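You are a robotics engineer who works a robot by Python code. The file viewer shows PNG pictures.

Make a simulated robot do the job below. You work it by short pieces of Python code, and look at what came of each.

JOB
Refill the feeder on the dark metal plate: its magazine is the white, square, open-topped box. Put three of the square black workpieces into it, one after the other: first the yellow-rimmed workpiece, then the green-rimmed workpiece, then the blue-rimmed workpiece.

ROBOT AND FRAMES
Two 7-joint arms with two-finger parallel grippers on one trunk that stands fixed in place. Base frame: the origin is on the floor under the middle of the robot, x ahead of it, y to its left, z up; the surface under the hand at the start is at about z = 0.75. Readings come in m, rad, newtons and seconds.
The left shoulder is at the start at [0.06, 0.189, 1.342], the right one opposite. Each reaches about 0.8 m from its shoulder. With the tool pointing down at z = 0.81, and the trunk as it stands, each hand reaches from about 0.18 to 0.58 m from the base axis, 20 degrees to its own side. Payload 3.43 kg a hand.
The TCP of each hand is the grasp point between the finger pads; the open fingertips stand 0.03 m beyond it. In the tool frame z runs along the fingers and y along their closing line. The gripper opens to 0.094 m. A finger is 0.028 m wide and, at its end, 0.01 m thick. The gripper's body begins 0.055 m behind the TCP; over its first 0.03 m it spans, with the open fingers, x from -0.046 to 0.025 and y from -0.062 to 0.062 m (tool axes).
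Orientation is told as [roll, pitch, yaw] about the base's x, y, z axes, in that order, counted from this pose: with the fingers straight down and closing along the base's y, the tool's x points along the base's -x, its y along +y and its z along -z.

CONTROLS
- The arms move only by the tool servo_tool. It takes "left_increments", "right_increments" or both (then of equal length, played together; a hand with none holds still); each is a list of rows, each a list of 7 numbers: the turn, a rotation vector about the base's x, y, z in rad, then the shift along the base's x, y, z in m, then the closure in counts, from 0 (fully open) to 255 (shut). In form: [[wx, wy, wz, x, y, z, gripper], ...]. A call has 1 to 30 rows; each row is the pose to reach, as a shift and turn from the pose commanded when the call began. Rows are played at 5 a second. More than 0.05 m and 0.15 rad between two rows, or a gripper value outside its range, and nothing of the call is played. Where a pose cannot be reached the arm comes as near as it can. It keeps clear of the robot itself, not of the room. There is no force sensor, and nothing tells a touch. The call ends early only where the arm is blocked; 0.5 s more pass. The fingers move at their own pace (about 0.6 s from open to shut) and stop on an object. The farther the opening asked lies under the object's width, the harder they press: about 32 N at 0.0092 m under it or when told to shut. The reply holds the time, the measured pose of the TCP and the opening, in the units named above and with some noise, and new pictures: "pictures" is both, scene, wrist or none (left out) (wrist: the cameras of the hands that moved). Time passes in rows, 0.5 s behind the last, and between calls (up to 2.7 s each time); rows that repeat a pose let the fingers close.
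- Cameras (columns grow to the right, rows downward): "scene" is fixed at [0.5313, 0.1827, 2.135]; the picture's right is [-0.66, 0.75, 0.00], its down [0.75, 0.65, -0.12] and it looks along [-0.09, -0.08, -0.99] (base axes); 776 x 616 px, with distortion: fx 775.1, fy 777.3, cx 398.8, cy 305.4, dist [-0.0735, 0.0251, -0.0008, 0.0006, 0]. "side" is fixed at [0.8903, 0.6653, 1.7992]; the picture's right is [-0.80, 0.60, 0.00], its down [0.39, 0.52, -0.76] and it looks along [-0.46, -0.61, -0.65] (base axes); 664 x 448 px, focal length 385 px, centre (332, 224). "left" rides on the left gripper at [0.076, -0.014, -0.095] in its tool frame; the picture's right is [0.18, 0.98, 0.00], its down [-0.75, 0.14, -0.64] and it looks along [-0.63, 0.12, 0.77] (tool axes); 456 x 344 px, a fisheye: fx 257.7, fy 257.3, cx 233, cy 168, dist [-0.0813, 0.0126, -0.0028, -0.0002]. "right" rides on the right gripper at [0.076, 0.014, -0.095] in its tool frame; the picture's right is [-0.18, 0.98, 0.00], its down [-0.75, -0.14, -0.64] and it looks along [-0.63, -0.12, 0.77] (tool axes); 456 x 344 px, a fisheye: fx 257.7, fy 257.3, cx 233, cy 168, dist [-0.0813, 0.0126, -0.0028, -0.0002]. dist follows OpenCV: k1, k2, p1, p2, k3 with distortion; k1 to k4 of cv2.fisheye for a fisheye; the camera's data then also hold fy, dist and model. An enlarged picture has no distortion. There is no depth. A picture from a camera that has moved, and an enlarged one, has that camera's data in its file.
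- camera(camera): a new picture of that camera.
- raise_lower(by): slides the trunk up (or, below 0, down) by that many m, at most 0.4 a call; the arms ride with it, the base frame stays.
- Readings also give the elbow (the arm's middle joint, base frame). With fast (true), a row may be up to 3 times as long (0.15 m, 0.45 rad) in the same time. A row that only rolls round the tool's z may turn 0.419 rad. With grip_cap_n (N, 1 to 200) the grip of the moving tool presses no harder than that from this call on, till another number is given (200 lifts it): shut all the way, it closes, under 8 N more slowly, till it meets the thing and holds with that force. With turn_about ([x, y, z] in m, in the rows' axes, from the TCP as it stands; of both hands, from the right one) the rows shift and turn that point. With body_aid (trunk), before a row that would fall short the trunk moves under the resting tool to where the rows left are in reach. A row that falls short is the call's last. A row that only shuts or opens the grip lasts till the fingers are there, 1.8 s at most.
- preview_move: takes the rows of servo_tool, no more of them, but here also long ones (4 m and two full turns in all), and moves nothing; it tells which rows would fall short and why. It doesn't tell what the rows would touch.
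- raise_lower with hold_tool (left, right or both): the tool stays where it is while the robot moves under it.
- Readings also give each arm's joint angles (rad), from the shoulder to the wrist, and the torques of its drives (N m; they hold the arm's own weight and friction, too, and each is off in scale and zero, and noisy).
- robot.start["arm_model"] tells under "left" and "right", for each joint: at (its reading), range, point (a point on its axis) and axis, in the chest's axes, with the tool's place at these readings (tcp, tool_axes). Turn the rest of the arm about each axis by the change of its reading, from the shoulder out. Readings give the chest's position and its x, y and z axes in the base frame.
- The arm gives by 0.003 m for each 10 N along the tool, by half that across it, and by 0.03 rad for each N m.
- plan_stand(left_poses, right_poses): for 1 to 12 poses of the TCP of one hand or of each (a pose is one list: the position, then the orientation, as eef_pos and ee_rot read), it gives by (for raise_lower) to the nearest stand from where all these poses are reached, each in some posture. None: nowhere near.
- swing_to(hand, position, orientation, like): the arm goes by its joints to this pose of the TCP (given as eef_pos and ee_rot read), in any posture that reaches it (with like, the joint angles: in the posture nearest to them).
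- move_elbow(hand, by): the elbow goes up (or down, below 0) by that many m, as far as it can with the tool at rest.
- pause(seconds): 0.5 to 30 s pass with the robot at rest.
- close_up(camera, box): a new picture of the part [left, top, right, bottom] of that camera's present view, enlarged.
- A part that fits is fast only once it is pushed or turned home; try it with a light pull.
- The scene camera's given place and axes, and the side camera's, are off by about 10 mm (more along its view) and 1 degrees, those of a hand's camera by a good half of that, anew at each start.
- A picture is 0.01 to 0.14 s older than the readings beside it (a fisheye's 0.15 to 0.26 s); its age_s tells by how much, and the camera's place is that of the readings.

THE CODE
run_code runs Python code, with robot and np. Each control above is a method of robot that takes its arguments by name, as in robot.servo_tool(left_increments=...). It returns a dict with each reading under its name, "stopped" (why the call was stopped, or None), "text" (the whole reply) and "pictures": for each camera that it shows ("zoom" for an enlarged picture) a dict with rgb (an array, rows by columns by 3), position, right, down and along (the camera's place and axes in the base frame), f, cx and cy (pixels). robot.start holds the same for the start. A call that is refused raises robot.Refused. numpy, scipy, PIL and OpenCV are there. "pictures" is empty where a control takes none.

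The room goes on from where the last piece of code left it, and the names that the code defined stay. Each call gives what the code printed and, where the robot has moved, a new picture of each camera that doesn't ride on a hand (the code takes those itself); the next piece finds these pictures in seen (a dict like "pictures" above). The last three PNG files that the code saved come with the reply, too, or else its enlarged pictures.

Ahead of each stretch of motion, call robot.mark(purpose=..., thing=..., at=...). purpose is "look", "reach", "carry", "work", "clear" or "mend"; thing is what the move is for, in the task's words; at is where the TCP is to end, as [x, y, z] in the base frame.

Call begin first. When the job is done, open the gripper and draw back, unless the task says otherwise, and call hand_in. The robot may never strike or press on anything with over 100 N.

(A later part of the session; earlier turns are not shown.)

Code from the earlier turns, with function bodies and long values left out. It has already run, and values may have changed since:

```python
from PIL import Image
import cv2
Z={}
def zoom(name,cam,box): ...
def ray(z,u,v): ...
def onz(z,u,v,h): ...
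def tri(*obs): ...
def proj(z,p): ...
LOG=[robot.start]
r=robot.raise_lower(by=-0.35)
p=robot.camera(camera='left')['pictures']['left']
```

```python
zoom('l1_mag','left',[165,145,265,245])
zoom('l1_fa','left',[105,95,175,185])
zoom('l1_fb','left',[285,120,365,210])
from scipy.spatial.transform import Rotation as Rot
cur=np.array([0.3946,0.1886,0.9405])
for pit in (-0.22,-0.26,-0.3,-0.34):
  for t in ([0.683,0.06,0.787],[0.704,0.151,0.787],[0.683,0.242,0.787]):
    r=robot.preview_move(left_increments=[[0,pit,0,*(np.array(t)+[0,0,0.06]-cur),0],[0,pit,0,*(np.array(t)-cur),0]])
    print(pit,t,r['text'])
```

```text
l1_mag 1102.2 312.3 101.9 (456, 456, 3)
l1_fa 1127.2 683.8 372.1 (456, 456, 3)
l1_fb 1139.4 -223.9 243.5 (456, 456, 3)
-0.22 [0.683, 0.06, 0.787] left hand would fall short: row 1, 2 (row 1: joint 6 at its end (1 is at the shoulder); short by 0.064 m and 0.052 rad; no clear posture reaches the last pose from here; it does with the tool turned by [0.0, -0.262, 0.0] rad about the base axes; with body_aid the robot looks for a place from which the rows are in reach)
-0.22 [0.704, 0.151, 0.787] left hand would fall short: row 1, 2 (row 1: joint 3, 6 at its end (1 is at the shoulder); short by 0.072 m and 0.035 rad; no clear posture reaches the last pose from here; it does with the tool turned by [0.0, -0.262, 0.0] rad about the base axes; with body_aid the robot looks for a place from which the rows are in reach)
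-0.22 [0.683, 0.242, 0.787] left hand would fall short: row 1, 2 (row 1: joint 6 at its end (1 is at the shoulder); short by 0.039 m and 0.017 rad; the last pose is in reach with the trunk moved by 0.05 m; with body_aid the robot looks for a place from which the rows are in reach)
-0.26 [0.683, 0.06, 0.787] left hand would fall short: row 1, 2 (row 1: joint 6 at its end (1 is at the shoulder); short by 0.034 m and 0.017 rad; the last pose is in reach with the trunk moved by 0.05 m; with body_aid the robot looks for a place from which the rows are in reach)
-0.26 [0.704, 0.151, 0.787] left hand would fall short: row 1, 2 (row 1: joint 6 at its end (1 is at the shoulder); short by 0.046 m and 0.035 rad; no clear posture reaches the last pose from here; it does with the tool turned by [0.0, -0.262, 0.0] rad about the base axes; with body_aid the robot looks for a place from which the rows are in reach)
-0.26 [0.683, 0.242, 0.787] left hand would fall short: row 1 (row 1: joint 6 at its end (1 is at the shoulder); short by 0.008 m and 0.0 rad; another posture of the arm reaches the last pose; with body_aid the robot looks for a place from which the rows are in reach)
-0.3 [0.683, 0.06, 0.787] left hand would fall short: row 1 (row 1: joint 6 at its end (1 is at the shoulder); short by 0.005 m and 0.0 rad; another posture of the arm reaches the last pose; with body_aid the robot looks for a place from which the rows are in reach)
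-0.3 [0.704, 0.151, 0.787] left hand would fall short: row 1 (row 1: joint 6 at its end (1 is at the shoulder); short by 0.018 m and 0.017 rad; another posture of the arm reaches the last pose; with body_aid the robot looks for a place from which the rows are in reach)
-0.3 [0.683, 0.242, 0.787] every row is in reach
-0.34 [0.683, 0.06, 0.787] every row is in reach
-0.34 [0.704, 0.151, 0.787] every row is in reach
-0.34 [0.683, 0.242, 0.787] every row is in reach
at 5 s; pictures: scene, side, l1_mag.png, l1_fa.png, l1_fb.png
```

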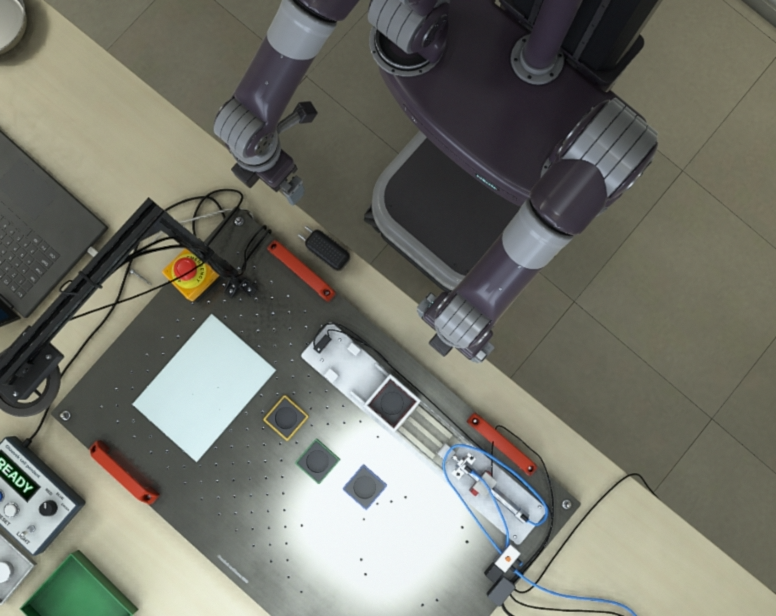

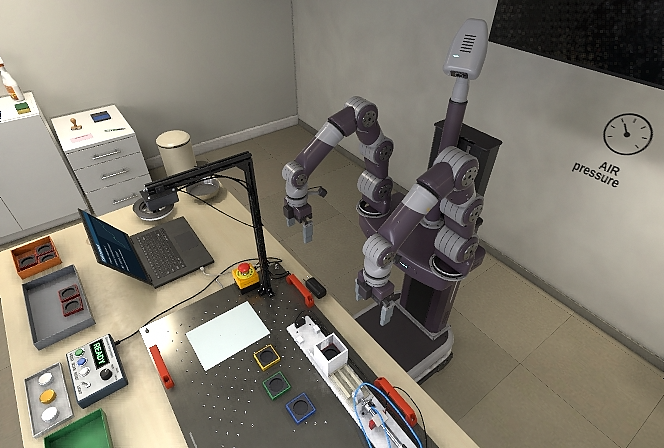

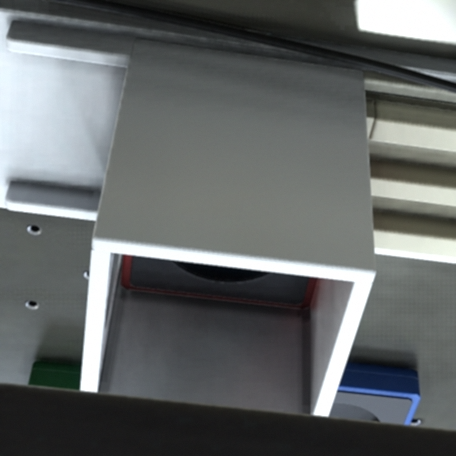

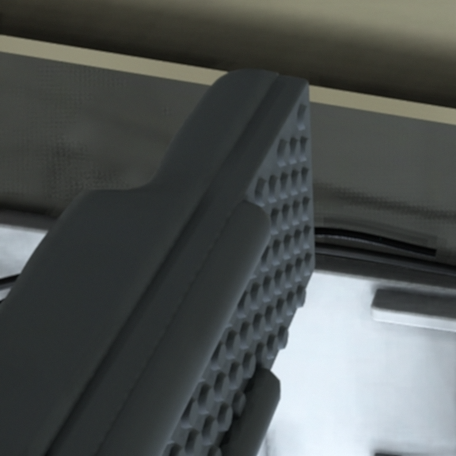

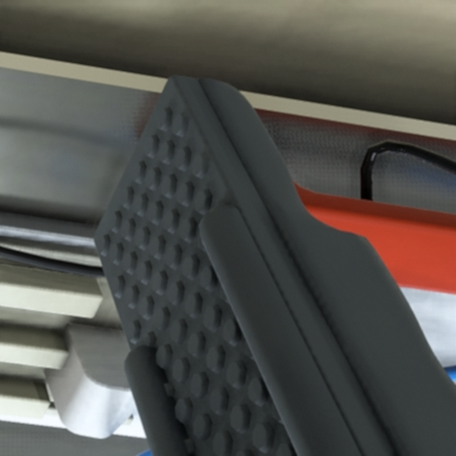

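```python
from scipy.optimize import least_squares
from scipy.ndimage import map_coordinates, gaussian_filter
R0=np.diag([-1.,1,-1])
def toolpose(r,h='left'):
    return np.array(r[h+'_eef_pos']),Rot.from_euler('xyz',r[h+'_ee_rot']).as_matrix()@R0
def camR(z): return np.array([z['right'],z['down'],z['along']]).T
def ortho(M):
    u,s,v=np.linalg.svd(M);return u@v
for h in ('left','right'):
    p,R=toolpose(robot.start,h);z=robot.start['pictures'][h]
    print(h,R.T@(z['position']-p),'\n',R.T@camR(z))
p,R=toolpose(LOG[1]);z=Z['l1_mag'];print(R.T@(z['position']-p),'\n',R.T@camR(z))
p,R=toolpose(robot.start);z=Z['l0_mag']
MOUNT_R=ortho(R.T@camR(z));MOUNT_P=R.T@(z['position']-p)

PAR={}  # name -> [value, prior, sigma]
def addp(n,v,s): PAR[n]=[np.array(v,float),np.array(v,float),np.ones(len(v))*np.array(s,float)]
addp('s',[0]*6,[.01]*3+[.015]*3);addp('d',[0]*6,[.01]*3+[.015]*3)
addp('l',[0]*6,[.005]*3+[.01]*3);addp('r',[0]*6,[.005]*3+[.01]*3)
addp('mag',[0.54,0.183,0,0.834],1);addp('magsz',[0.034,0.0298],1)
addp('Y',[0.683,0.06,0],1);addp('G',[0.704,0.151,0],1);addp('B',[0.683,0.242,0],1)
addp('psz',[0.028,0.0253,0.763,0.015,0.019],[1,1,1,1,1]) # outer half, black half, top z, height, recess radius
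addp('red',[0.54,0.183,0,0.795],1)
addp('fing',[0.0135,0.047,0.0295],[0.001,0.0005,0.0007])
def V(): return {k:v[0] for k,v in PAR.items()}
def cam(name,v,jit=True):
    z=Z[name];k=name[0];c=v[k];R=ortho(camR(z));p=np.array(z['position'])
    key='j'+name.split('_')[0]
    if k in 'lr' and key in v and jit:
        j=v[key]; piv=p+R@np.array([0,-0.0,0.12]); Rj=Rot.from_rotvec(j[3:]).as_matrix()
        p=piv+Rj@(p-piv)+j[:3];R=Rj@R
    return p+R@c[:3],R@Rot.from_rotvec(c[3:]).as_matrix()
def pr(name,v,X,jit=True):
    p,R=cam(name,v,jit);z=Z[name];q=(np.atleast_2d(X)-p)@R
    return np.c_[z['cx']+z['f']*q[:,0]/q[:,2],z['cy']+z['f']*q[:,1]/q[:,2]]
def nomtool(name):
    z=Z[name];R=ortho(camR(z))@MOUNT_R.T
    return np.array(z['position'])-R@MOUNT_P,R
SG=np.array([[-1,-1],[-1,1],[1,1],[1,-1.]])
def sq(c,h,z):
    cs,sn=np.cos(c[2]),np.sin(c[2]);P=SG*h@np.array([[cs,sn],[-sn,cs]])+c[:2]
    return np.c_[P,np.full(4,z)]
def shape(n,v):
    if n=='mo':return sq(v['mag'],v['magsz'][0],v['mag'][3])
    if n=='mi':return sq(v['mag'],v['magsz'][1],v['mag'][3])
    if n=='Rk':return sq(v['red'],v['psz'][1],v['red'][3])
    o,t=n[:-1],n[-1];s=v['psz']
    if t=='o':return sq(v[o],s[0],s[2])
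    if t=='k':return sq(v[o],s[1],s[2])
    if t=='b':return sq(v[o],s[0],s[2]-s[3])
COR=[]
def cor(img,n,pts,sig=1.5):
    for i,pt in enumerate(pts):
        if pt is not None: COR.append((img,n,i,np.array(pt,float),sig))
cor('s_mag','mo',[(364,93),(601,300),(396,540),(160,332)]);cor('s_mag','mi',[(362,122),(572,304),(394,511),(186,333)])
cor('d_mag','mo',[(351,65),(469,203),(311,307),(193,163)]);cor('d_mag','mi',[(350,78),(451,202),(311,296),(210,167)])
cor('l0_mag','mo',[(138,115),(353,153),(313,349),(114,317)]);cor('l0_mag','mi',[(152,131),(337,164),(302,334),(129,306)])
cor('l1_mag','mo',[(92,238),(376,271)])
cor('r0m','mo',[(170,225),(307,201),(265,330),(138,352)])
cor('s_yg','Yo',[(235,33),(382,161),(250,311),(103,182)],2);cor('d_y','Yo',[(319,78),(400,193),(257,283),(179,162)],2)
cor('s_gb','Go',[(205,88),(360,224),(221,384),(66,246)],2);cor('d_gb','Go',[(258,25),(337,140),(203,231),(126,108)],2)
cor('s_gb','Bo',[(507,252),(662,390),(525,552),(369,412)],2);cor('d_gb','Bo',[(435,185),(523,310),(387,410),(302,276)],2)
cor('l0_yg','Yo',[(51,147),(197,169),(189,289),(51,270)],2);cor('l0_yg','Go',[(276,227),(414,248),(397,360),(266,341)],2)
cor('l0_gb','Go',[(48,186),(188,207),(171,321),(38,301)],2);cor('l0_gb','Bo',[(280,178),(417,199),(391,313),(260,294)],2)
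FING=[('l1_fa',(1,-1),(308,79)),('l1_fa',(-1,-1),(315,268)),('l1_fb',(1,1),(169,76)),('l1_fb',(-1,1),(95,238))]
for k in ('jl0','jl1'): addp(k,[0]*6,[.0004]*3+[.001]*3)
EDG=[]
def resid(v):
    out=[]
    for img,n,i,pt,s in COR: out+=list((pr(img,v,shape(n,v)[i])[0]-pt)/s)
    for img,sg,pt in FING:
        p,R=nomtool(img);f=v['fing']
        out+=list((pr(img,v,p+R@np.array([sg[0]*f[0],sg[1]*f[1],f[2]]),False)[0]-pt)/3)
    for img,n,i,pts,s in EDG:
        S=shape(n,v);a,b=pr(img,v,S[[i,(i+1)%4]]);d=(b-a)/np.linalg.norm(b-a)
        out+=list(((pts-a)@np.array([-d[1],d[0]]))/s)
    return np.array(out)
def solve(show=True):
    keys=list(PAR);x0=np.concatenate([PAR[k][0] for k in keys]);pri=np.concatenate([PAR[k][1] for k in keys]);sg=np.concatenate([PAR[k][2] for k in keys])
    def un(x):
        v={};i=0
        for k in keys:n=len(PAR[k][0]);v[k]=x[i:i+n];i+=n
        return v
    f=lambda x:np.r_[resid(un(x)),(x-pri)/sg]
    s=least_squares(f,x0,loss='soft_l1',f_scale=2,x_scale=0.001,diff_step=None)
    sd=un(np.sqrt(np.diag(np.linalg.inv(s.jac.T@s.jac))));v=un(s.x)
    for k in keys:
        PAR[k][0]=v[k]
        if show:print(k,v[k],'+-',sd[k])
    print('rms',np.sqrt(np.mean(resid(v)**2)))
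solve()
```

```text
left [ 0.076  -0.0116 -0.0938] 
 [[ 0.1841 -0.7522 -0.6328]
 [ 0.9829  0.1404  0.1192]
 [-0.0009 -0.6438  0.7651]]
right [ 0.0779  0.0153 -0.0958] 
 [[-0.1849 -0.7533 -0.6311]
 [ 0.9827 -0.1406 -0.1201]
 [ 0.0017 -0.6424  0.7663]]
[ 0.0777 -0.0119 -0.0941] 
 [[ 0.1839 -0.7528 -0.632 ]
 [ 0.9829  0.1417  0.1174]
 [ 0.0012 -0.6428  0.766 ]]
s [ 0.0033  0.005  -0.0071  0.0013  0.007   0.0046] +- [0.0061 0.0059 0.0052 0.005  0.0049 0.0041]
d [-0.0041 -0.0034 -0.0006  0.004  -0.0028 -0.0159] +- [0.0057 0.0066 0.0054 0.0057 0.0051 0.0043]
l [-0.0031 -0.003  -0.0006  0.0021  0.0001  0.0032] +- [0.0005 0.0007 0.0016 0.0036 0.0032 0.0029]
r [-0.0026 -0.0006  0.0013  0.0051 -0.0056 -0.0049] +- [0.0039 0.0041 0.0041 0.0068 0.0058 0.0065]
mag [0.5406 0.1909 0.0033 0.8578] +- [0.0022 0.0008 0.0043 0.0021]
magsz [0.0335 0.0293] +- [0.0002 0.0002]
Y [0.6809 0.0688 0.0047] +- [0.0029 0.0014 0.0065]
G [0.7006 0.1594 0.0031] +- [0.003  0.0014 0.006 ]
B [0.6802 0.2499 0.0037] +- [0.0029 0.0014 0.0064]
psz [0.028  0.0253 0.7837 0.015  0.019 ] +- [0.0001 1.     0.0023 1.     1.    ]
red [ 0.54   0.183 -0.     0.795] +- [1. 1. 1. 1.]
fing [0.0133 0.047  0.0295] +- [0.0003 0.0005 0.0007]
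jl0 [ 0.     -0.0001 -0.     -0.0001  0.     -0.    ] +- [0.0004 0.0004 0.0004 0.001  0.001  0.001 ]
jl1 [-0.      0.0001  0.      0.0001 -0.      0.    ] +- [0.0004 0.0004 0.0004 0.001  0.001  0.001 ]
rms 0.5695319286331868
at 5 s; pictures: none, as the robot has not moved
```

```python
MOUNT_P=np.array([0.076,-0.014,-0.095])
MOUNT_R=ortho(np.array([[0.184,-0.7527,-0.632],[0.9829,0.1409,0.1187],[0,-0.643,0.766]]))
STOP={'l0':toolpose(LOG[0]),'l1':toolpose(LOG[1])}
def nomtool(name): return STOP[name.split('_')[0]]
def tool(name,v,jit=True):
    p,R=nomtool(name);key='j'+name.split('_')[0]
    if jit and key in v: j=v[key];return p+j[:3],Rot.from_rotvec(j[3:]).as_matrix()@R
    return p,R
def cam(name,v,jit=True):
    z=Z[name];k=name[0];c=v[k]
    if k=='l':
        p,R=tool(name,v,jit);p=p+R@MOUNT_P;R=R@MOUNT_R
    else: R=ortho(camR(z));p=np.array(z['position'])
    return p+R@c[:3],R@Rot.from_rotvec(c[3:]).as_matrix()
for k in ('jl0','jl1'): addp(k,[0]*6,[.0008]*3+[.001]*3)
solve(False)
def findedge(img,n,i,w=4,t=(0.15,0.85),N=14,sig=1.0):
    v=V();S=shape(n,v);a,b=pr(img,v,S[[i,(i+1)%4]]);d=(b-a)/np.linalg.norm(b-a);nn=np.array([-d[1],d[0]])
    I=Z[img]['rgb'].astype(float);H,W=I.shape[:2];pts=[];ss=np.arange(-w-1,w+1.01,0.25)
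    for tt in np.linspace(*t,N):
        c=a+(b-a)*tt
        if not(w+3<c[0]<W-w-3 and w+3<c[1]<H-w-3):continue
        prof=0
        for o in (-2,-1,0,1,2):
            Q=c+o*d+ss[:,None]*nn
            prof=prof+np.stack([map_coordinates(I[...,ch],[Q[:,1],Q[:,0]],order=1) for ch in range(3)],1)/5
        g=np.linalg.norm(gaussian_filter(prof,(3,0),order=(1,0),mode='nearest'),axis=1)
        k=np.argmax(g[4:-4])+4
        if k in(4,len(g)-5) or g[k]<0.5:continue
        pts.append(c+ss[k]*nn)
    if len(pts)<4:return None
    pts=np.array(pts);off=(pts-a)@nn;al=(pts-a)@d
    for it in range(2):
        co=np.polyfit(al,off,1);e=np.abs(off-np.polyval(co,al));ok=e<max(0.5,2*np.median(e));al,off=al[ok],off[ok]
    co=np.polyfit(al,off,1);ends=np.array([a+x*d+np.polyval(co,x)*nn for x in(al.min(),al.max())])
    return (img,n,i,ends,sig)
def edges(img,n,idx=range(4),**k):
    global EDG
    for i in idx:
        EDG=[e for e in EDG if e[:3]!=(img,n,i)]
        e=findedge(img,n,i,**k)
        if e:EDG.append(e)
        else:print('no edge',img,n,i)
def overlay(img,names,S=2):
    I=cv2.resize(Z[img]['rgb'],None,fx=S,fy=S,interpolation=cv2.INTER_CUBIC);v=V()
    f=lambda P:((P+0.5)*S-0.5)*16
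    for n in names: cv2.polylines(I,[f(pr(img,v,shape(n,v))).astype(np.int32)],True,(255,0,255),1,cv2.LINE_AA,4)
    for e in EDG:
        if e[0]==img:
            for p in e[3]:cv2.circle(I,tuple(int(q) for q in f(p)),40,(0,255,255),-1,cv2.LINE_AA,4)
    return I
def save(n,*ims):
    H=max(i.shape[0] for i in ims)
    Image.fromarray(np.hstack([np.pad(i,((0,H-i.shape[0]),(0,0),(0,0))) for i in ims])).save(n+'.png')
PAR['psz'][0][1]=0.025
for img in('s_mag','d_mag','l0_mag','r0m'):
    edges(img,'mo',w=3,sig=0.6);edges(img,'mi',w=3,sig=0.6)
edges('l1_mag','mo',[0],w=3,sig=.6);edges('l1_mag','mo',[1],w=3,t=(.1,.6),sig=.6);edges('l1_mag','mo',[3],w=3,t=(.4,.9),sig=.6)
edges('l1_mag','mi',[0],w=3,sig=.6);edges('l1_mag','mi',[1],w=3,t=(.1,.6),sig=.6);edges('l1_mag','mi',[3],w=3,t=(.4,.9),sig=.6)
for img,ns in(('s_yg','YG'),('s_gb','GB'),('d_y','Y'),('d_gb','GB'),('l0_yg','YG'),('l0_gb','GB')):
    for n in ns: edges(img,n+'k',w=3,sig=0.5)
COR=[(a,b,c,d,4.) for a,b,c,d,e in COR]
solve()
save('o1',overlay('l0_yg',['Yk','Gk','Yo','Go','Yb','Gb']),overlay('l1_mag',['mo','mi','Bo','Bb','Gb','Rk']))
save('o2',overlay('d_y',['Yk','Yb']));save('o3',overlay('d_mag',['mo','mi','Rk']))
```

```text
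rms 0.5710402832324123
no edge s_mag mo 0
no edge d_mag mo 2
no edge s_yg Yk 2
no edge s_yg Yk 3
no edge s_yg Gk 3
no edge s_gb Gk 3
no edge s_gb Bk 1
no edge s_gb Bk 2
no edge d_y Yk 3
no edge d_gb Gk 3
no edge d_gb Bk 3
s [-0.0028  0.0086 -0.009   0.0029  0.0109  0.0061] +- [0.0043 0.0043 0.0037 0.0036 0.0035 0.0037]
d [ 0.0015  0.0015  0.0024  0.0056 -0.0076 -0.0101] +- [0.0039 0.0046 0.0036 0.0037 0.0036 0.0032]
l [-0.0006 -0.0035  0.0002 -0.     -0.0003  0.0046] +- [0.0005 0.0007 0.0016 0.0027 0.0031 0.0028]
r [-0.0065  0.0012  0.0038  0.0072 -0.0011 -0.0022] +- [0.0028 0.0037 0.0033 0.005  0.005  0.0046]
mag [0.5429 0.1911 0.0022 0.8566] +- [0.0016 0.001  0.0038 0.002 ]
magsz [0.0337 0.0293] +- [0.0001 0.0001]
Y [0.6827 0.0684 0.001 ] +- [0.002  0.0015 0.0044]
G [0.7026 0.1592 0.0008] +- [0.0021 0.0015 0.0041]
B [0.6825 0.2499 0.0011] +- [0.002  0.0014 0.0044]
psz [0.028  0.0257 0.7838 0.015  0.019 ] +- [0.0002 0.0001 0.0023 1.     1.    ]
red [ 0.54   0.183 -0.     0.795] +- [1. 1. 1. 1.]
fing [0.0134 0.0471 0.0294] +- [0.0003 0.0005 0.0007]
jl0 [ 0.0014  0.0004 -0.0002 -0.0001 -0.0001 -0.    ] +- [0.001  0.0007 0.0008 0.001  0.001  0.001 ]
jl1 [-0.0016 -0.0003  0.0003  0.0002  0.0001 -0.0001] +- [0.001  0.0007 0.0008 0.001  0.001  0.001 ]
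rms 0.5589538638856082
at 5 s; pictures: o1.png, o2.png, o3.png
```

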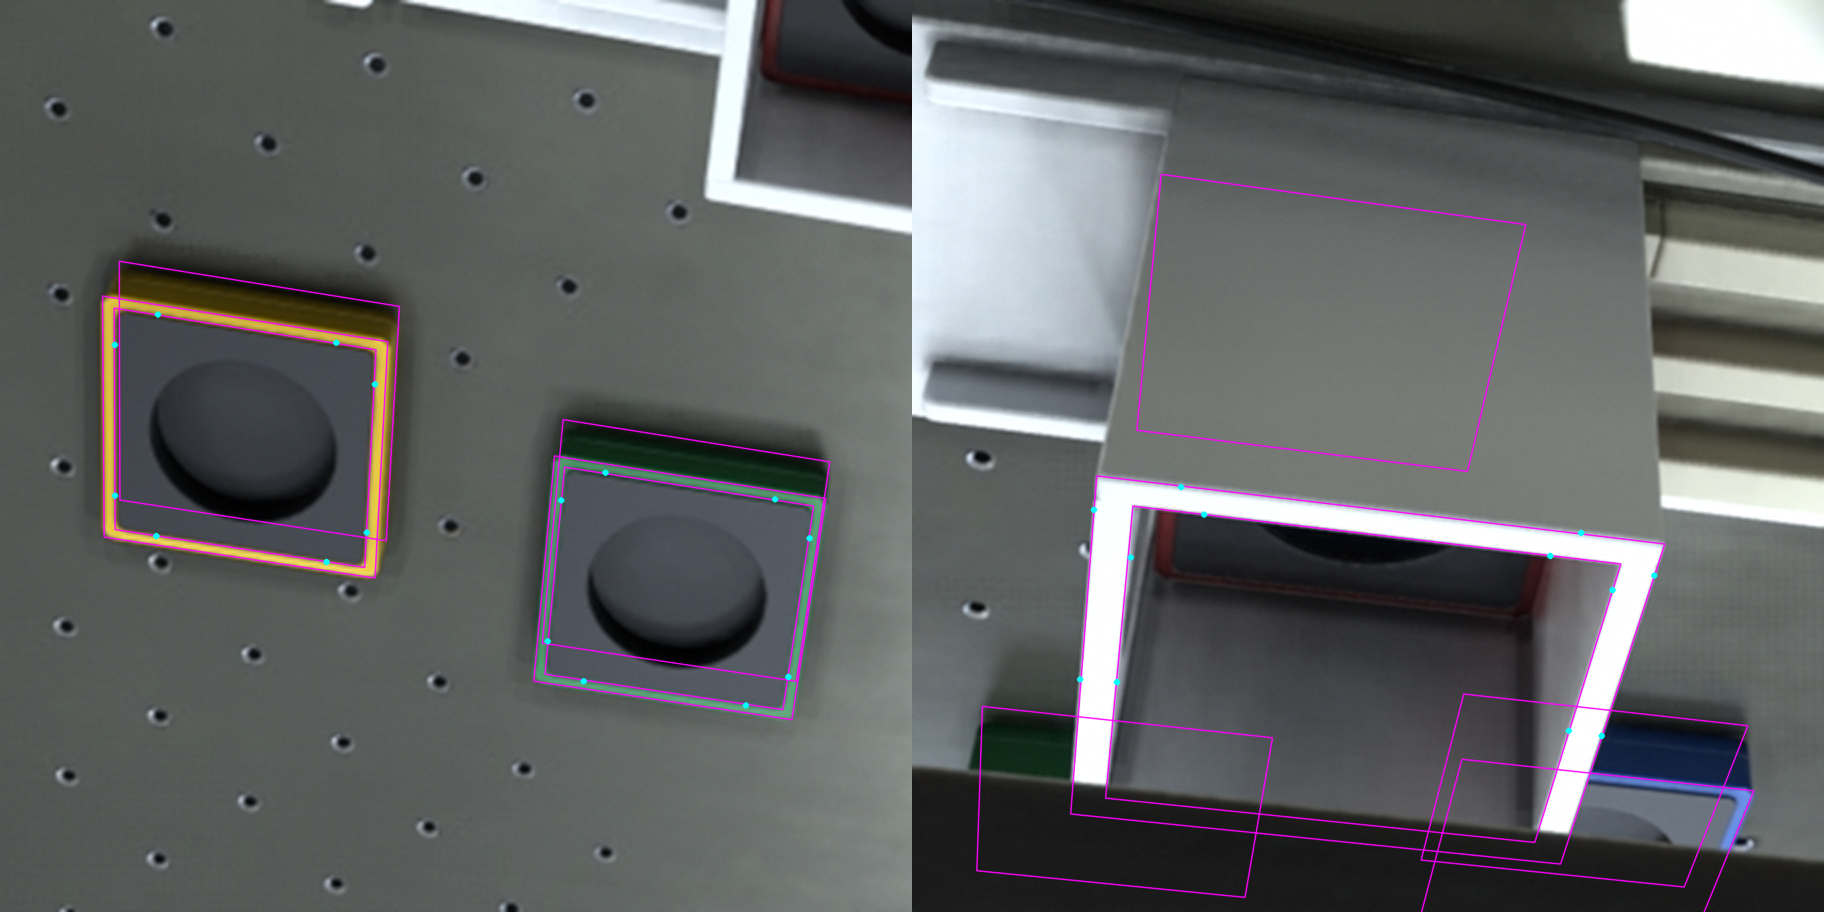

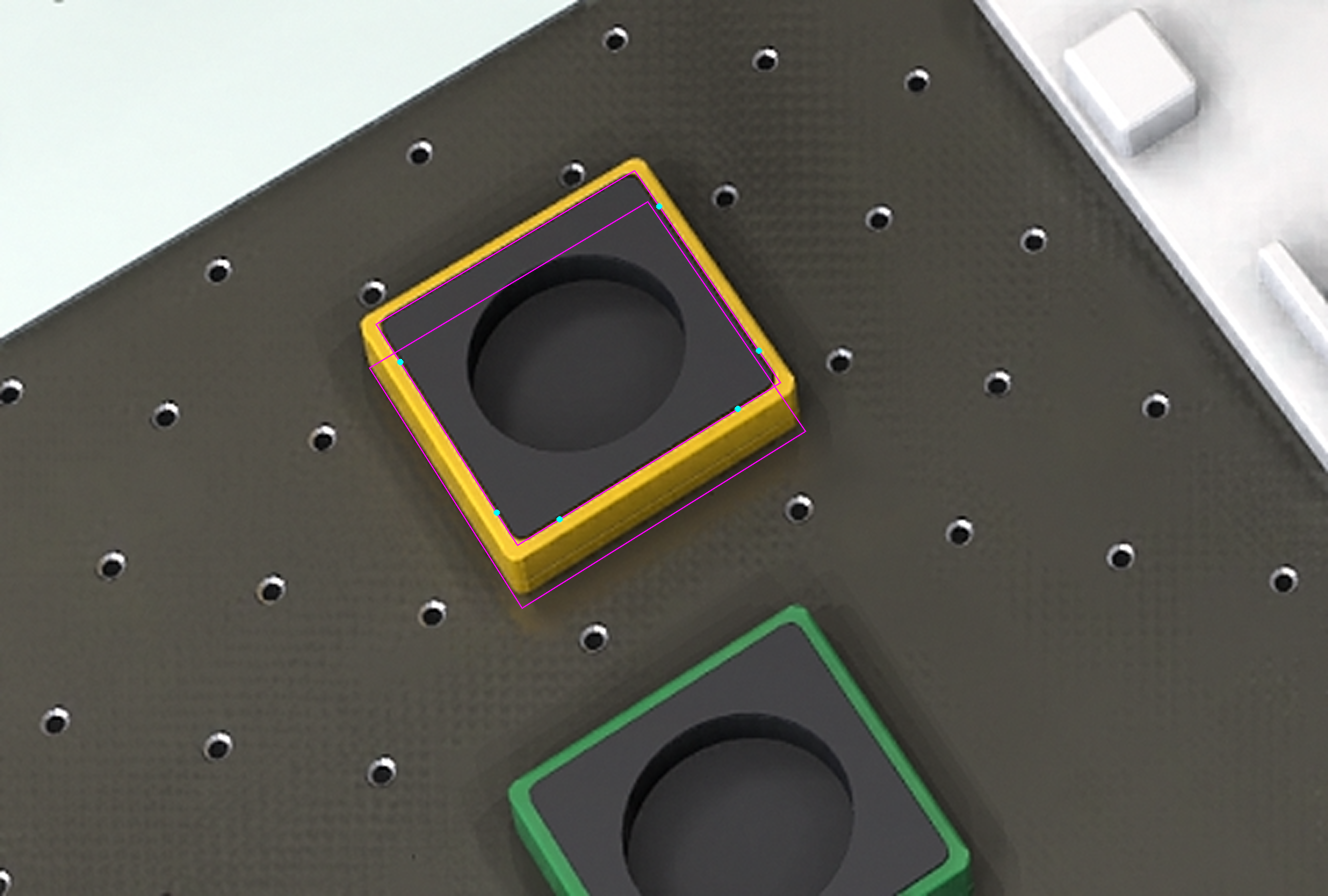

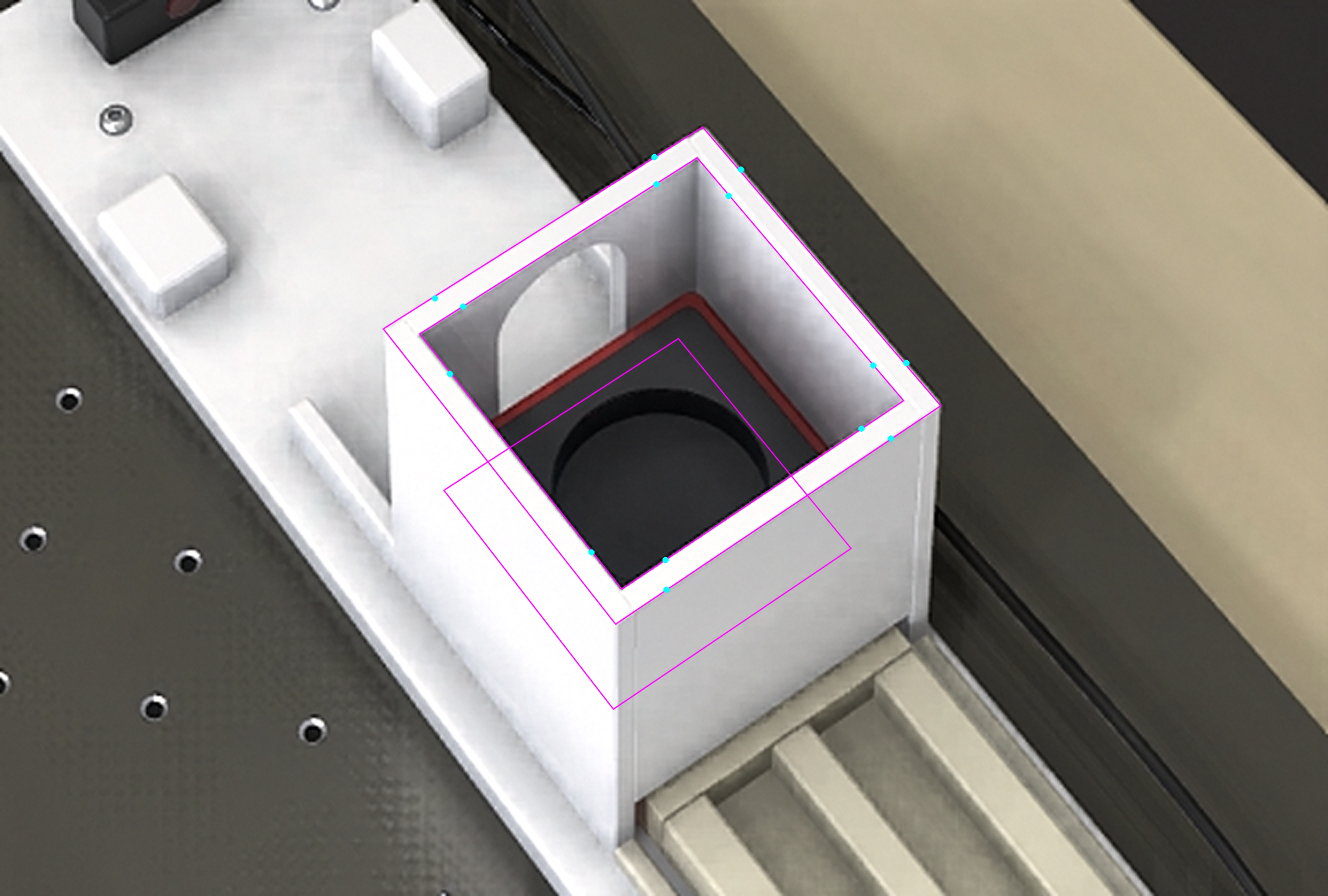

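```python
from scipy.interpolate import CubicSpline, PchipInterpolator
CMD={'p':np.array([0.3947,0.1885,0.9405]),'R':Rot.from_euler('xyz',[-0.001,0.003,0]),'g':0}
LEAN=0.33
def ORI(lean=LEAN,yaw=0,roll=0): return Rot.from_euler('xyz',[roll,-lean,yaw])
def cnt(w): return float(np.clip(255*(1-w/0.094),0,255))
def path(wps,n,R=None,g=None,rfrac=(0,1),gfrac=(0,1),ease=True):
    P=np.array([CMD['p']]+[np.array(w,float) for w in wps])
    d=np.r_[0,np.cumsum(np.linalg.norm(np.diff(P,axis=0),axis=1))]
    f=PchipInterpolator(d/d[-1],P) if d[-1]>1e-9 else (lambda s:P[0])
    rv=np.zeros(3) if R is None else (R*CMD['R'].inv()).as_rotvec()
    rows=[]
    for i in range(1,n+1):
        t=i/n;s=(3*t*t-2*t**3) if ease else t
        a=np.clip((s-rfrac[0])/(rfrac[1]-rfrac[0]),0,1);b=np.clip((s-gfrac[0])/(gfrac[1]-gfrac[0]),0,1)
        gg=CMD['g'] if g is None else CMD['g']+(g-CMD['g'])*b
        rows.append([*(rv*a),*(f(s)-CMD['p']),float(round(gg))])
    return [[float(x) for x in r] for r in rows]
def show(rows):
    for r in rows: print(np.array(r[3:6])+CMD['p'],np.array(r[:3]),r[6])
    print('max step',np.linalg.norm(np.diff(np.array([[0]*7]+rows)[:,3:6],axis=0),axis=1).max())
    print(robot.preview_move(left_increments=rows)['text'])
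def go(rows,**k):
    r=robot.servo_tool(left_increments=rows,**k);LOG.append(r)
    e=rows[-1];CMD['p']=CMD['p']+np.array(e[3:6]);CMD['R']=Rot.from_rotvec(e[:3])*CMD['R'];CMD['g']=e[6]
    print('stopped',r['stopped']);print(r['text']);print('cmd',CMD['p'],CMD['R'].as_euler('xyz'))
    return r
rows=path([[0.53,0.125,0.935],[0.625,0.08,0.90],[0.672,0.0684,0.845]],13,R=ORI(),g=cnt(0.077),rfrac=(0,0.75))
show(rows)
pv=robot.preview_move(left_increments=rows)
if 'every row' in pv['text']:
    r=go(rows)
    p=robot.camera(camera='left')['pictures']['left']; Z['left2']=p
    Image.fromarray(p['rgb']).resize((912,688),Image.LANCZOS).save('left2.png')
```

```text
[0.3999 0.1861 0.9405] [ 0.     -0.0075  0.    ] 1.0
[0.4144 0.1793 0.9404] [ 0.0001 -0.0283  0.    ] 3.0
[0.4363 0.169  0.94  ] [ 0.0002 -0.06    0.    ] 6.0
[0.4638 0.1561 0.939 ] [ 0.0003 -0.1002  0.    ] 10.0
[0.495  0.1415 0.9374] [ 0.0004 -0.1465  0.0001] 15.0
[0.5283 0.1258 0.9351] [ 0.0006 -0.1964  0.0001] 20.0
[0.5627 0.1086 0.9287] [ 0.0007 -0.2476  0.0001] 26.0
[0.5957 0.0919 0.916 ] [ 0.0009 -0.2975  0.0001] 31.0
[0.6235 0.0805 0.9009] [ 0.001  -0.333   0.0002] 36.0
[0.6446 0.0742 0.8831] [ 0.001  -0.333   0.0002] 40.0
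[0.6597 0.0704 0.8641] [ 0.001  -0.333   0.0002] 43.0
[0.6688 0.0688 0.8502] [ 0.001  -0.333   0.0002] 45.0
[0.672  0.0684 0.845 ] [ 0.001  -0.333   0.0002] 46.0
max step 0.03917395290974687
every row is in reach
stopped None
time: 8.4
left_eef_pos: [0.6712, 0.0673, 0.8459]
left_ee_rot: [0.002, -0.328, 0.0]
left_grip_width: 0.0775
left_joint angles: [-0.22, 1.086, -0.049, 0.942, -0.099, 0.841, 0.276]
left_joint torques: [0.4, -18.81, -11.32, -5.35, -0.03, -0.39, 0.04]
left_elbow: [0.3463, 0.1223, 1.1185]
right_eef_pos: [0.3952, -0.1889, 0.958]
right_ee_rot: [0.001, 0.002, 0.001]
right_grip_width: 0.094
right_joint angles: [0.0, 0.072, 0.23, 1.885, 0.0, 0.953, 0.0]
right_joint torques: [-0.53, -11.21, -6.69, -6.36, 0.03, 0.08, 0.01]
right_elbow: [0.1503, -0.1882, 1.2914]
left joints allow a turn about the tool's z of: [3.142, -2.618]
trunk travel left (down, up): [-0.564, 0.426]
chest position: [0.0025, 0.0001, 0.9926]
chest axes: [[1.0, 0.0, -0.002], [0.0, 1.0, 0.0004], [0.002, -0.0004, 1.0]]
cmd [0.672  0.0684 0.845 ] [-0.   -0.33 -0.  ]
at 8 s; pictures: scene, side, left2.png
```

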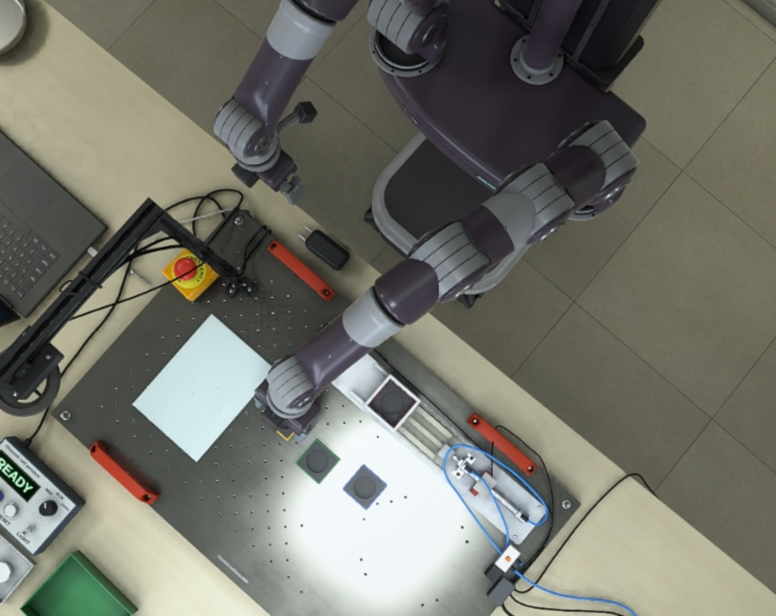

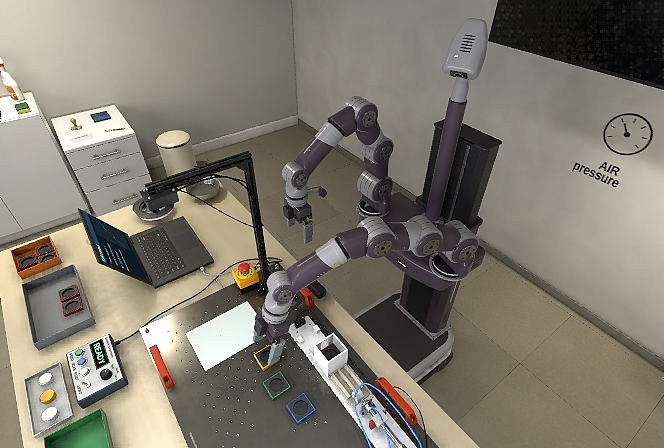

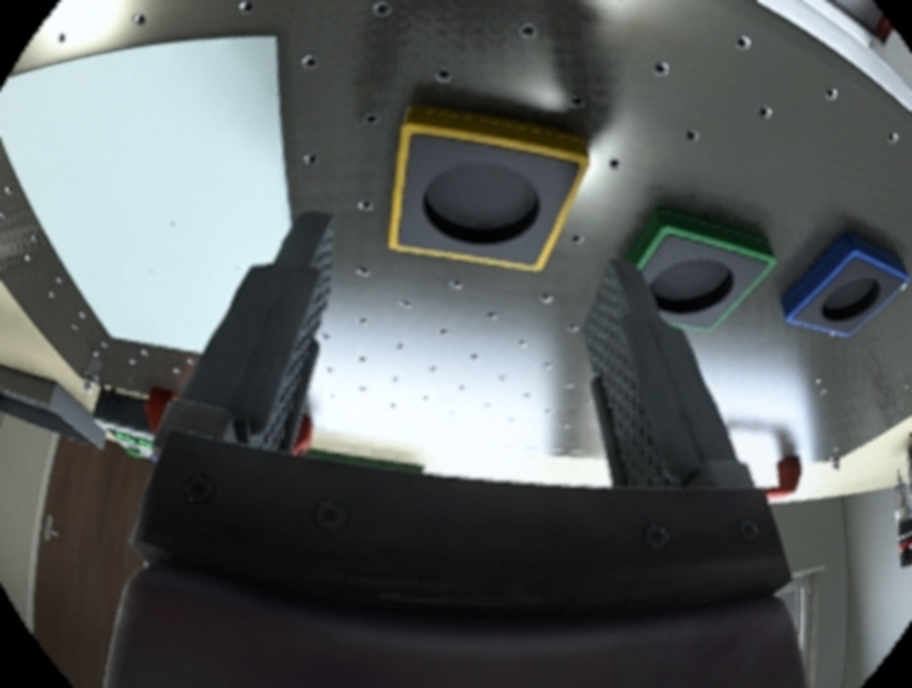

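```python
STOP['l2']=toolpose(r);addp('jl2',[0]*6,[.0008]*3+[.0015]*3)
zoom('l2_y','left',[185,40,305,150]);zoom('l2_g','left',[300,95,400,175]);zoom('l2_b','left',[385,108,456,178])
zoom('l2_fa','left',[120,95,190,185]);zoom('l2_fb','left',[275,120,355,210])
zoom('d2_y','side',[232,315,322,385])
save('o1',overlay('l2_y',['Yk','Yo','Yb']),overlay('l2_g',['Gk','Go','Gb']))
save('o2',overlay('l2_fa',[]),overlay('l2_fb',[]))
save('o3',overlay('d2_y',[]))
```

```text
l2_y 848.8 179.5 503.3 (456, 456, 3)
l2_g 806.6 -216.0 361.2 (456, 456, 3)
l2_b 666.2 -463.4 331.9 (456, 456, 3)
l2_fa 1159.8 613.8 372.2 (456, 456, 3)
l2_fb 1159.8 -176.4 243.5 (456, 456, 3)
d2_y 2464.5 684.0 -582.4 (448, 664, 3)
at 8 s; pictures: o1.png, o2.png, o3.png
```

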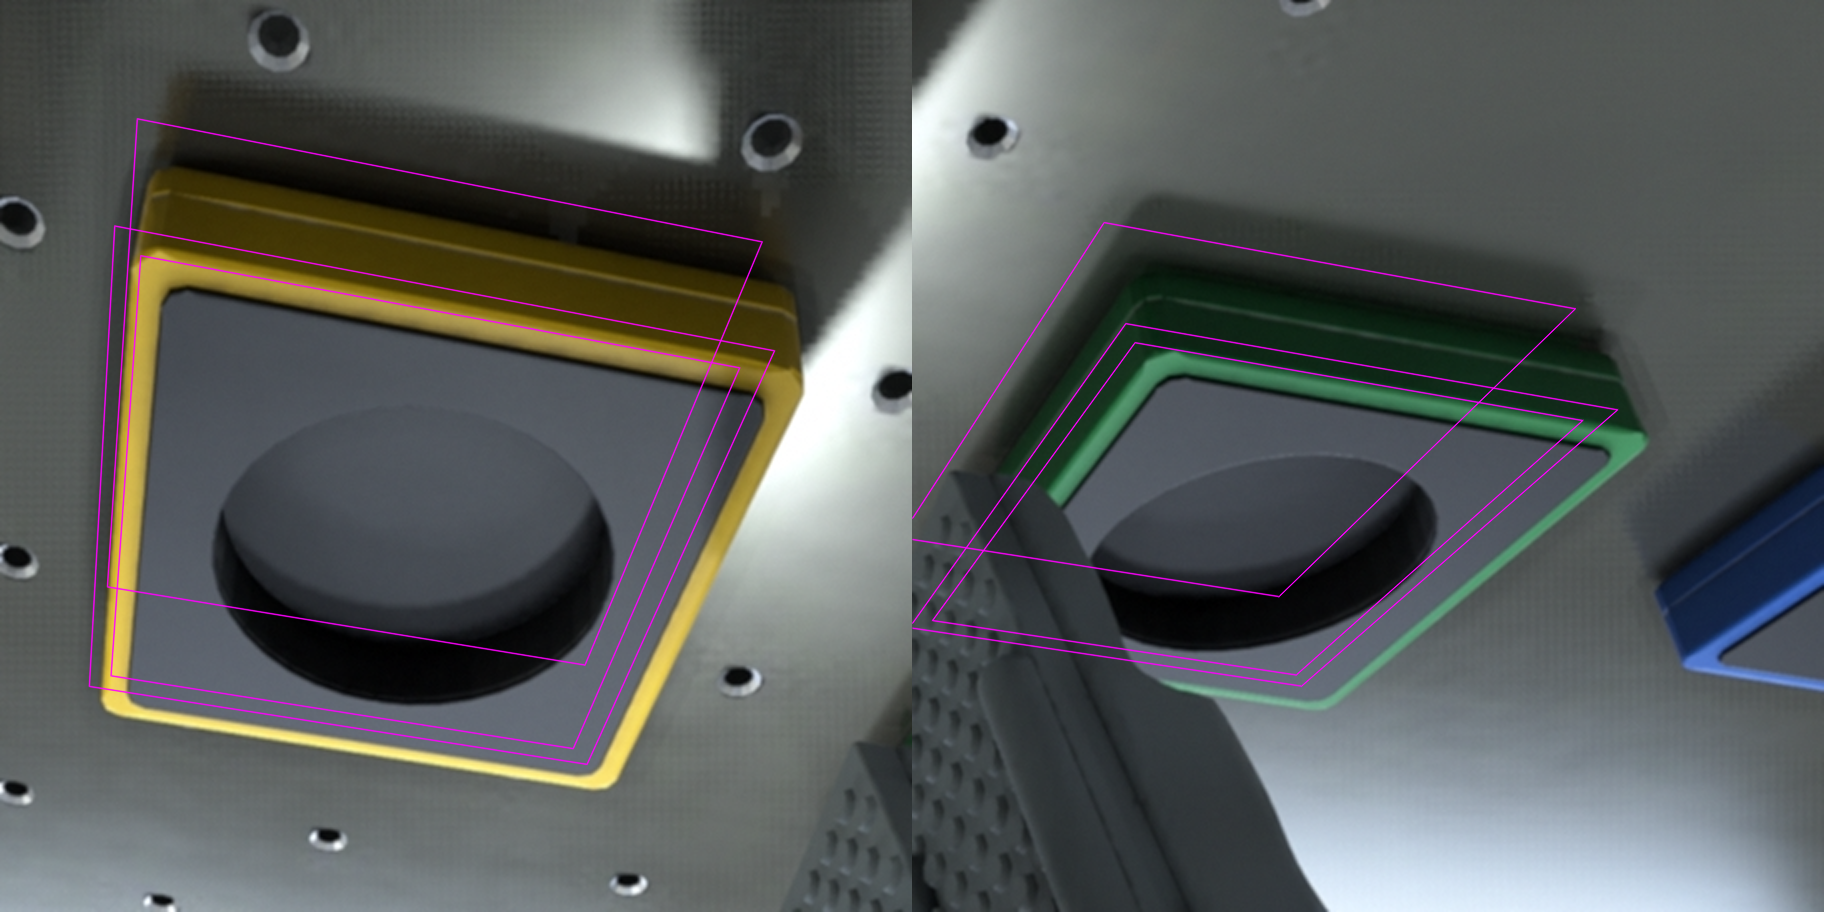

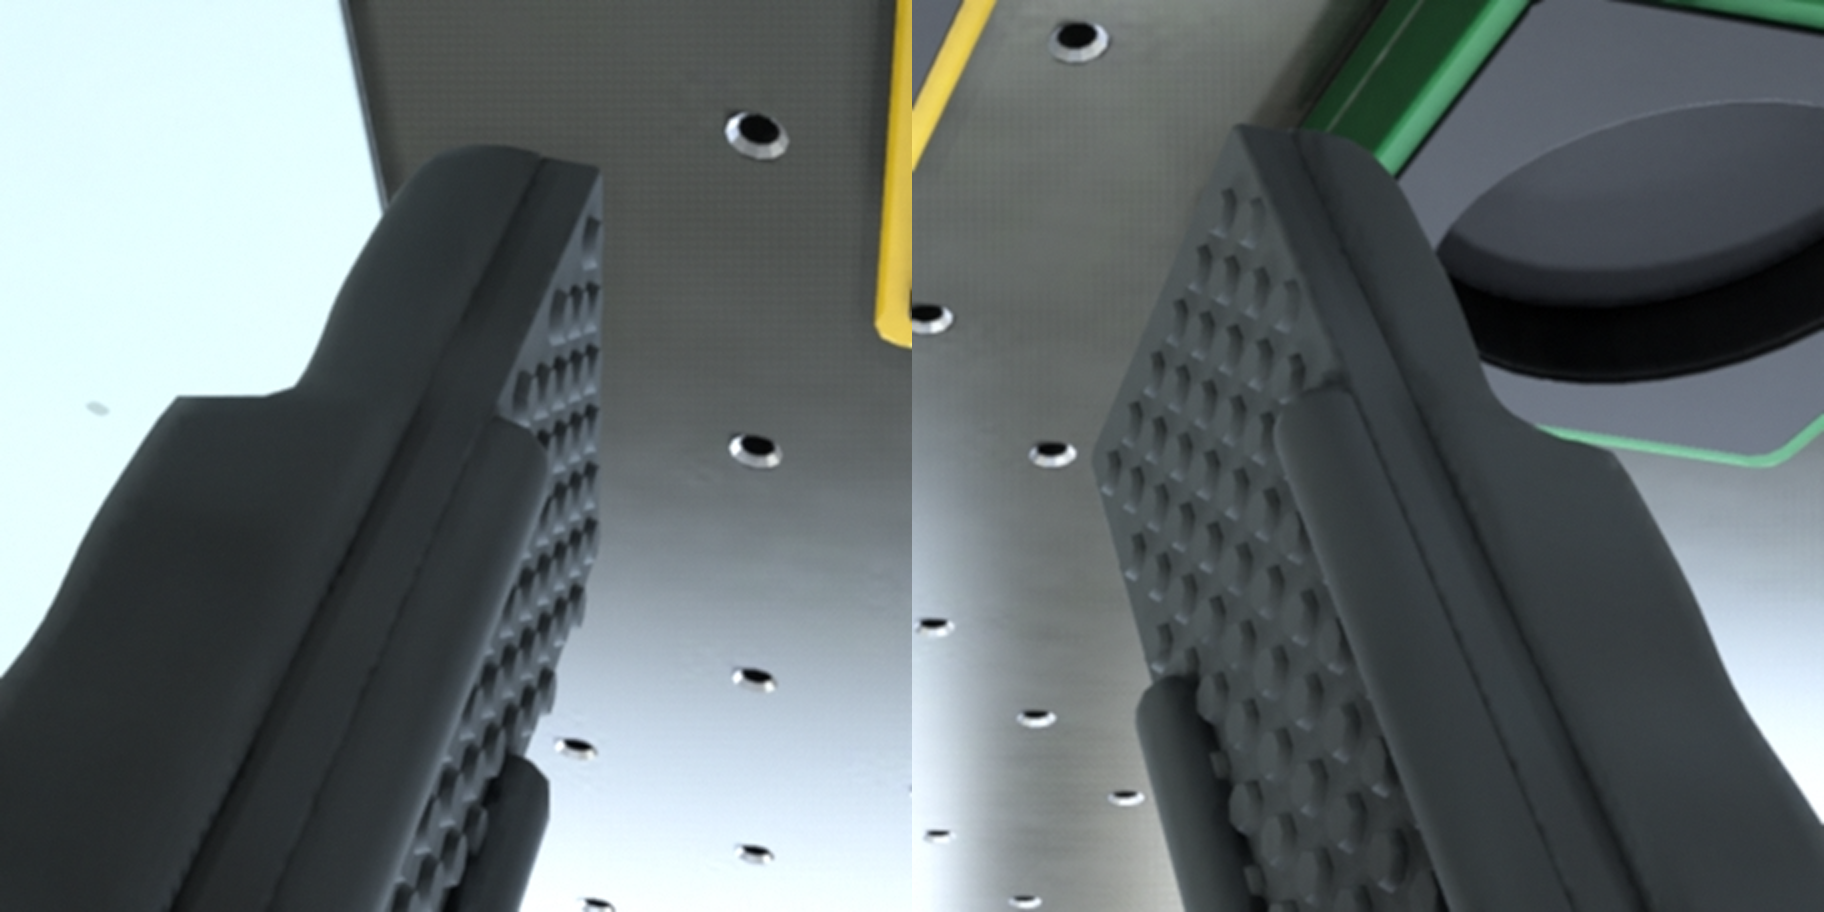

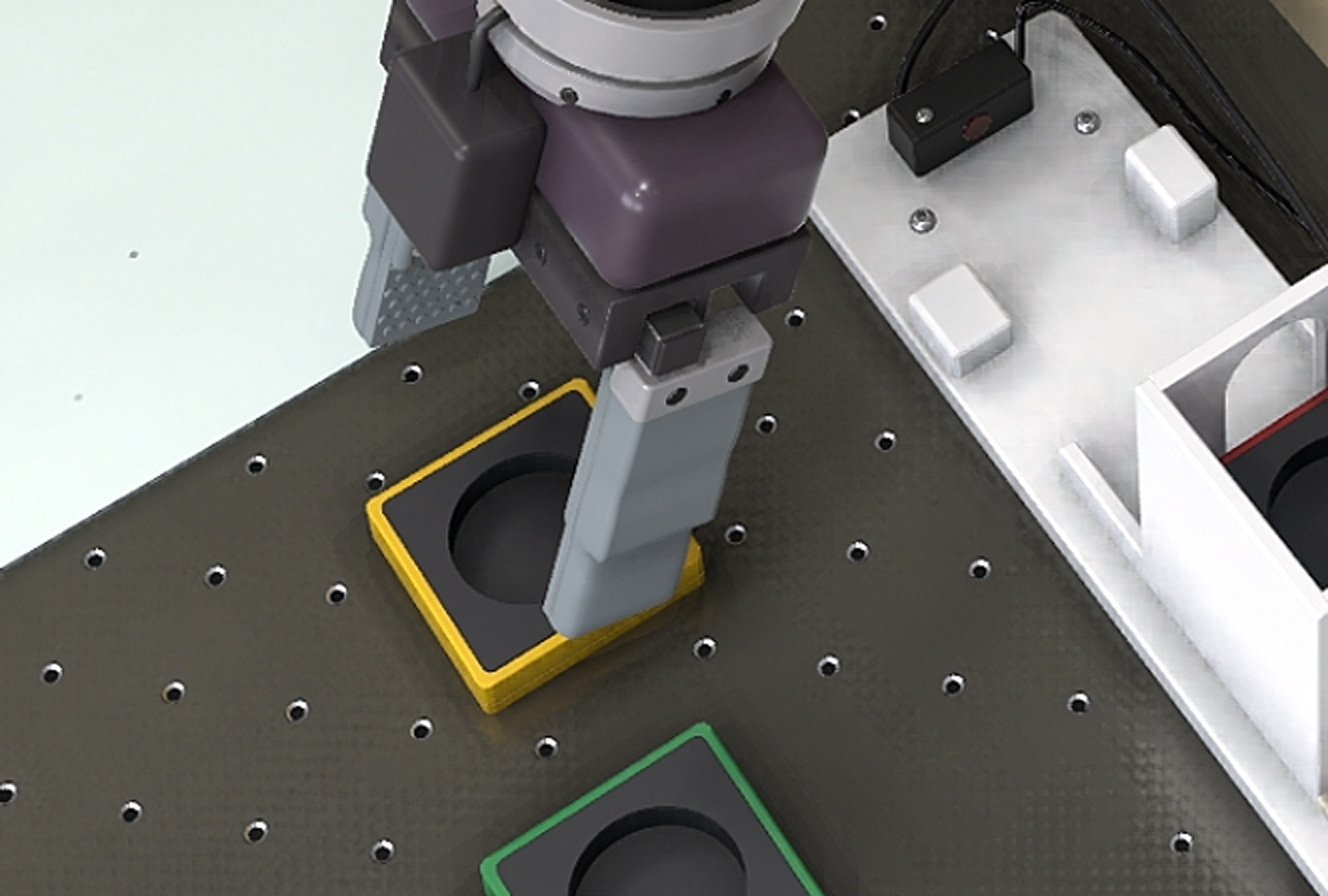

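```python
OPEN={'l0':0.0939,'l1':0.0939,'l2':0.0773}
addp('fing',[0.0135,0.0,0.0295],[0.001,0.0005,0.0007])
h2=lambda x,y:((x+0.5)/2-0.5,(y+0.5)/2-0.5)
FING=[('l1_fa','l1',(1,-1),(308,79),2.5),('l1_fa','l1',(-1,-1),(315,268),4),('l1_fb','l1',(1,1),(169,76),2.5),('l1_fb','l1',(-1,1),(95,238),4),
('l2_fa','l2',(1,-1),h2(601,168),2),('l2_fb','l2',(1,1),h2(1236-912,124),2),('l2_fb','l2',(-1,1),h2(1091-912,460),3),
('d2_y','l2',(-1,-1),h2(378,346),1.5),('d2_y','l2',(1,-1),h2(476,313),1.5)]
def fingpt(st,sg,v):
    p,R=tool(st,v);f=v['fing'];return p+R@np.array([sg[0]*f[0],sg[1]*(OPEN[st]/2+f[1]),f[2]])
def resid(v):
    out=[];SH={};CA={}
    def shp(n):
        if n not in SH:SH[n]=shape(n,v)
        return SH[n]
    def prj(name,X):
        if name not in CA:CA[name]=cam(name,v)
        p,R=CA[name];z=Z[name];q=(np.atleast_2d(X)-p)@R
        return q[:,:2]/q[:,2:]*z['f']+[z['cx'],z['cy']]
    for img,n,i,pt,s in COR: out+=list((prj(img,shp(n)[i])[0]-pt)/s)
    for img,st,sg,pt,s in FING: out+=list((prj(img,fingpt(st,sg,v))[0]-pt)/s)
    for img,n,i,pts,s in EDG:
        a,b=prj(img,shp(n)[[i,(i+1)%4]]);d=(b-a)/np.linalg.norm(b-a)
        out+=list(((pts-a)@np.array([-d[1],d[0]]))/s)
    return np.array(out)
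def line(img,n,i,a,b,s=1.0):
    global EDG
    EDG=[e for e in EDG if e[:3]!=(img,n,i)];EDG.append((img,n,i,np.array([a,b],float),s))
cor('l2_y','Yk',[h2(164,284),h2(770,396),h2(595,777),h2(125,704)],3)
cor('l2_g','Gk',[h2(1168-912,374),h2(1620-912,454),h2(1325-912,702)],3)
solve(False)
edges('l2_y','Yk',w=5,sig=1);edges('l2_g','Gk',[0,1],w=5,sig=1);edges('l2_g','Gk',[3],w=5,t=(.65,.92),sig=1)
solve()
save('o1',overlay('l2_y',['Yk','Yo','Yb']),overlay('l2_g',['Gk','Go','Gb']))
save('o2',overlay('l2_b',['Bk','Bo','Bb']))
v=V()
for img,st,sg,pt,s in FING: print(img,sg,pr(img,v,fingpt(st,sg,v))[0]-pt)
```

```text
rms 0.5672946174229275
s [-0.0033  0.006  -0.0036  0.0014  0.0124  0.0045] +- [0.0041 0.0038 0.0029 0.003  0.0032 0.0023]
d [ 0.0031  0.0016  0.0075  0.0072 -0.0079 -0.0115] +- [0.0033 0.0043 0.0025 0.0036 0.0029 0.0022]
l [-0.0009 -0.0034 -0.0008 -0.0009  0.0017  0.0037] +- [0.0003 0.0006 0.0009 0.002  0.0019 0.0018]
r [-0.0042  0.001   0.0036  0.0072  0.0007 -0.0028] +- [0.0025 0.0036 0.0032 0.0049 0.0047 0.0042]
mag [0.5409 0.1915 0.0037 0.8612] +- [0.0008 0.0005 0.0025 0.0012]
magsz [0.0335 0.0291] +- [0.0001 0.0001]
Y [0.6797 0.0701 0.0019] +- [0.0009 0.0007 0.0031]
G [0.6994 0.1602 0.0031] +- [0.0009 0.0007 0.0029]
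B [0.6793 0.2501 0.0024] +- [0.0009 0.0007 0.0033]
psz [0.0278 0.0256 0.7892 0.015  0.019 ] +- [0.0002 0.0001 0.0012 1.     1.    ]
red [0.54  0.183 0.    0.795] +- [1. 1. 1. 1.]
fing [0.0134 0.0005 0.0294] +- [0.0002 0.0002 0.0007]
jl0 [ 0.0011  0.0003 -0.0004 -0.0001 -0.0001 -0.0002] +- [0.0008 0.0006 0.0008 0.001  0.001  0.0009]
jl1 [-0.0013 -0.      0.0024  0.0002 -0.0002 -0.0001] +- [0.0007 0.0005 0.0008 0.001  0.001  0.001 ]
jl2 [ 0.     -0.0002 -0.001  -0.0002  0.0006  0.0005] +- [0.0007 0.0007 0.0009 0.0013 0.0015 0.0013]
rms 0.5993155310594992
l1_fa (1, -1) [0.0917 0.9638]
l1_fa (-1, -1) [-1.1473 -1.5886]
l1_fb (1, 1) [ 1.1795 -0.4666]
l1_fb (-1, 1) [-1.404  -0.9508]
l2_fa (1, -1) [1.2874 0.0923]
l2_fb (1, 1) [-0.8529  0.2721]
l2_fb (-1, 1) [ 0.0087 -1.1671]
d2_y (-1, -1) [-2.6036 -0.1774]
d2_y (1, -1) [ 0.9071 -1.7419]
at 8 s; pictures: o1.png, o2.png
```

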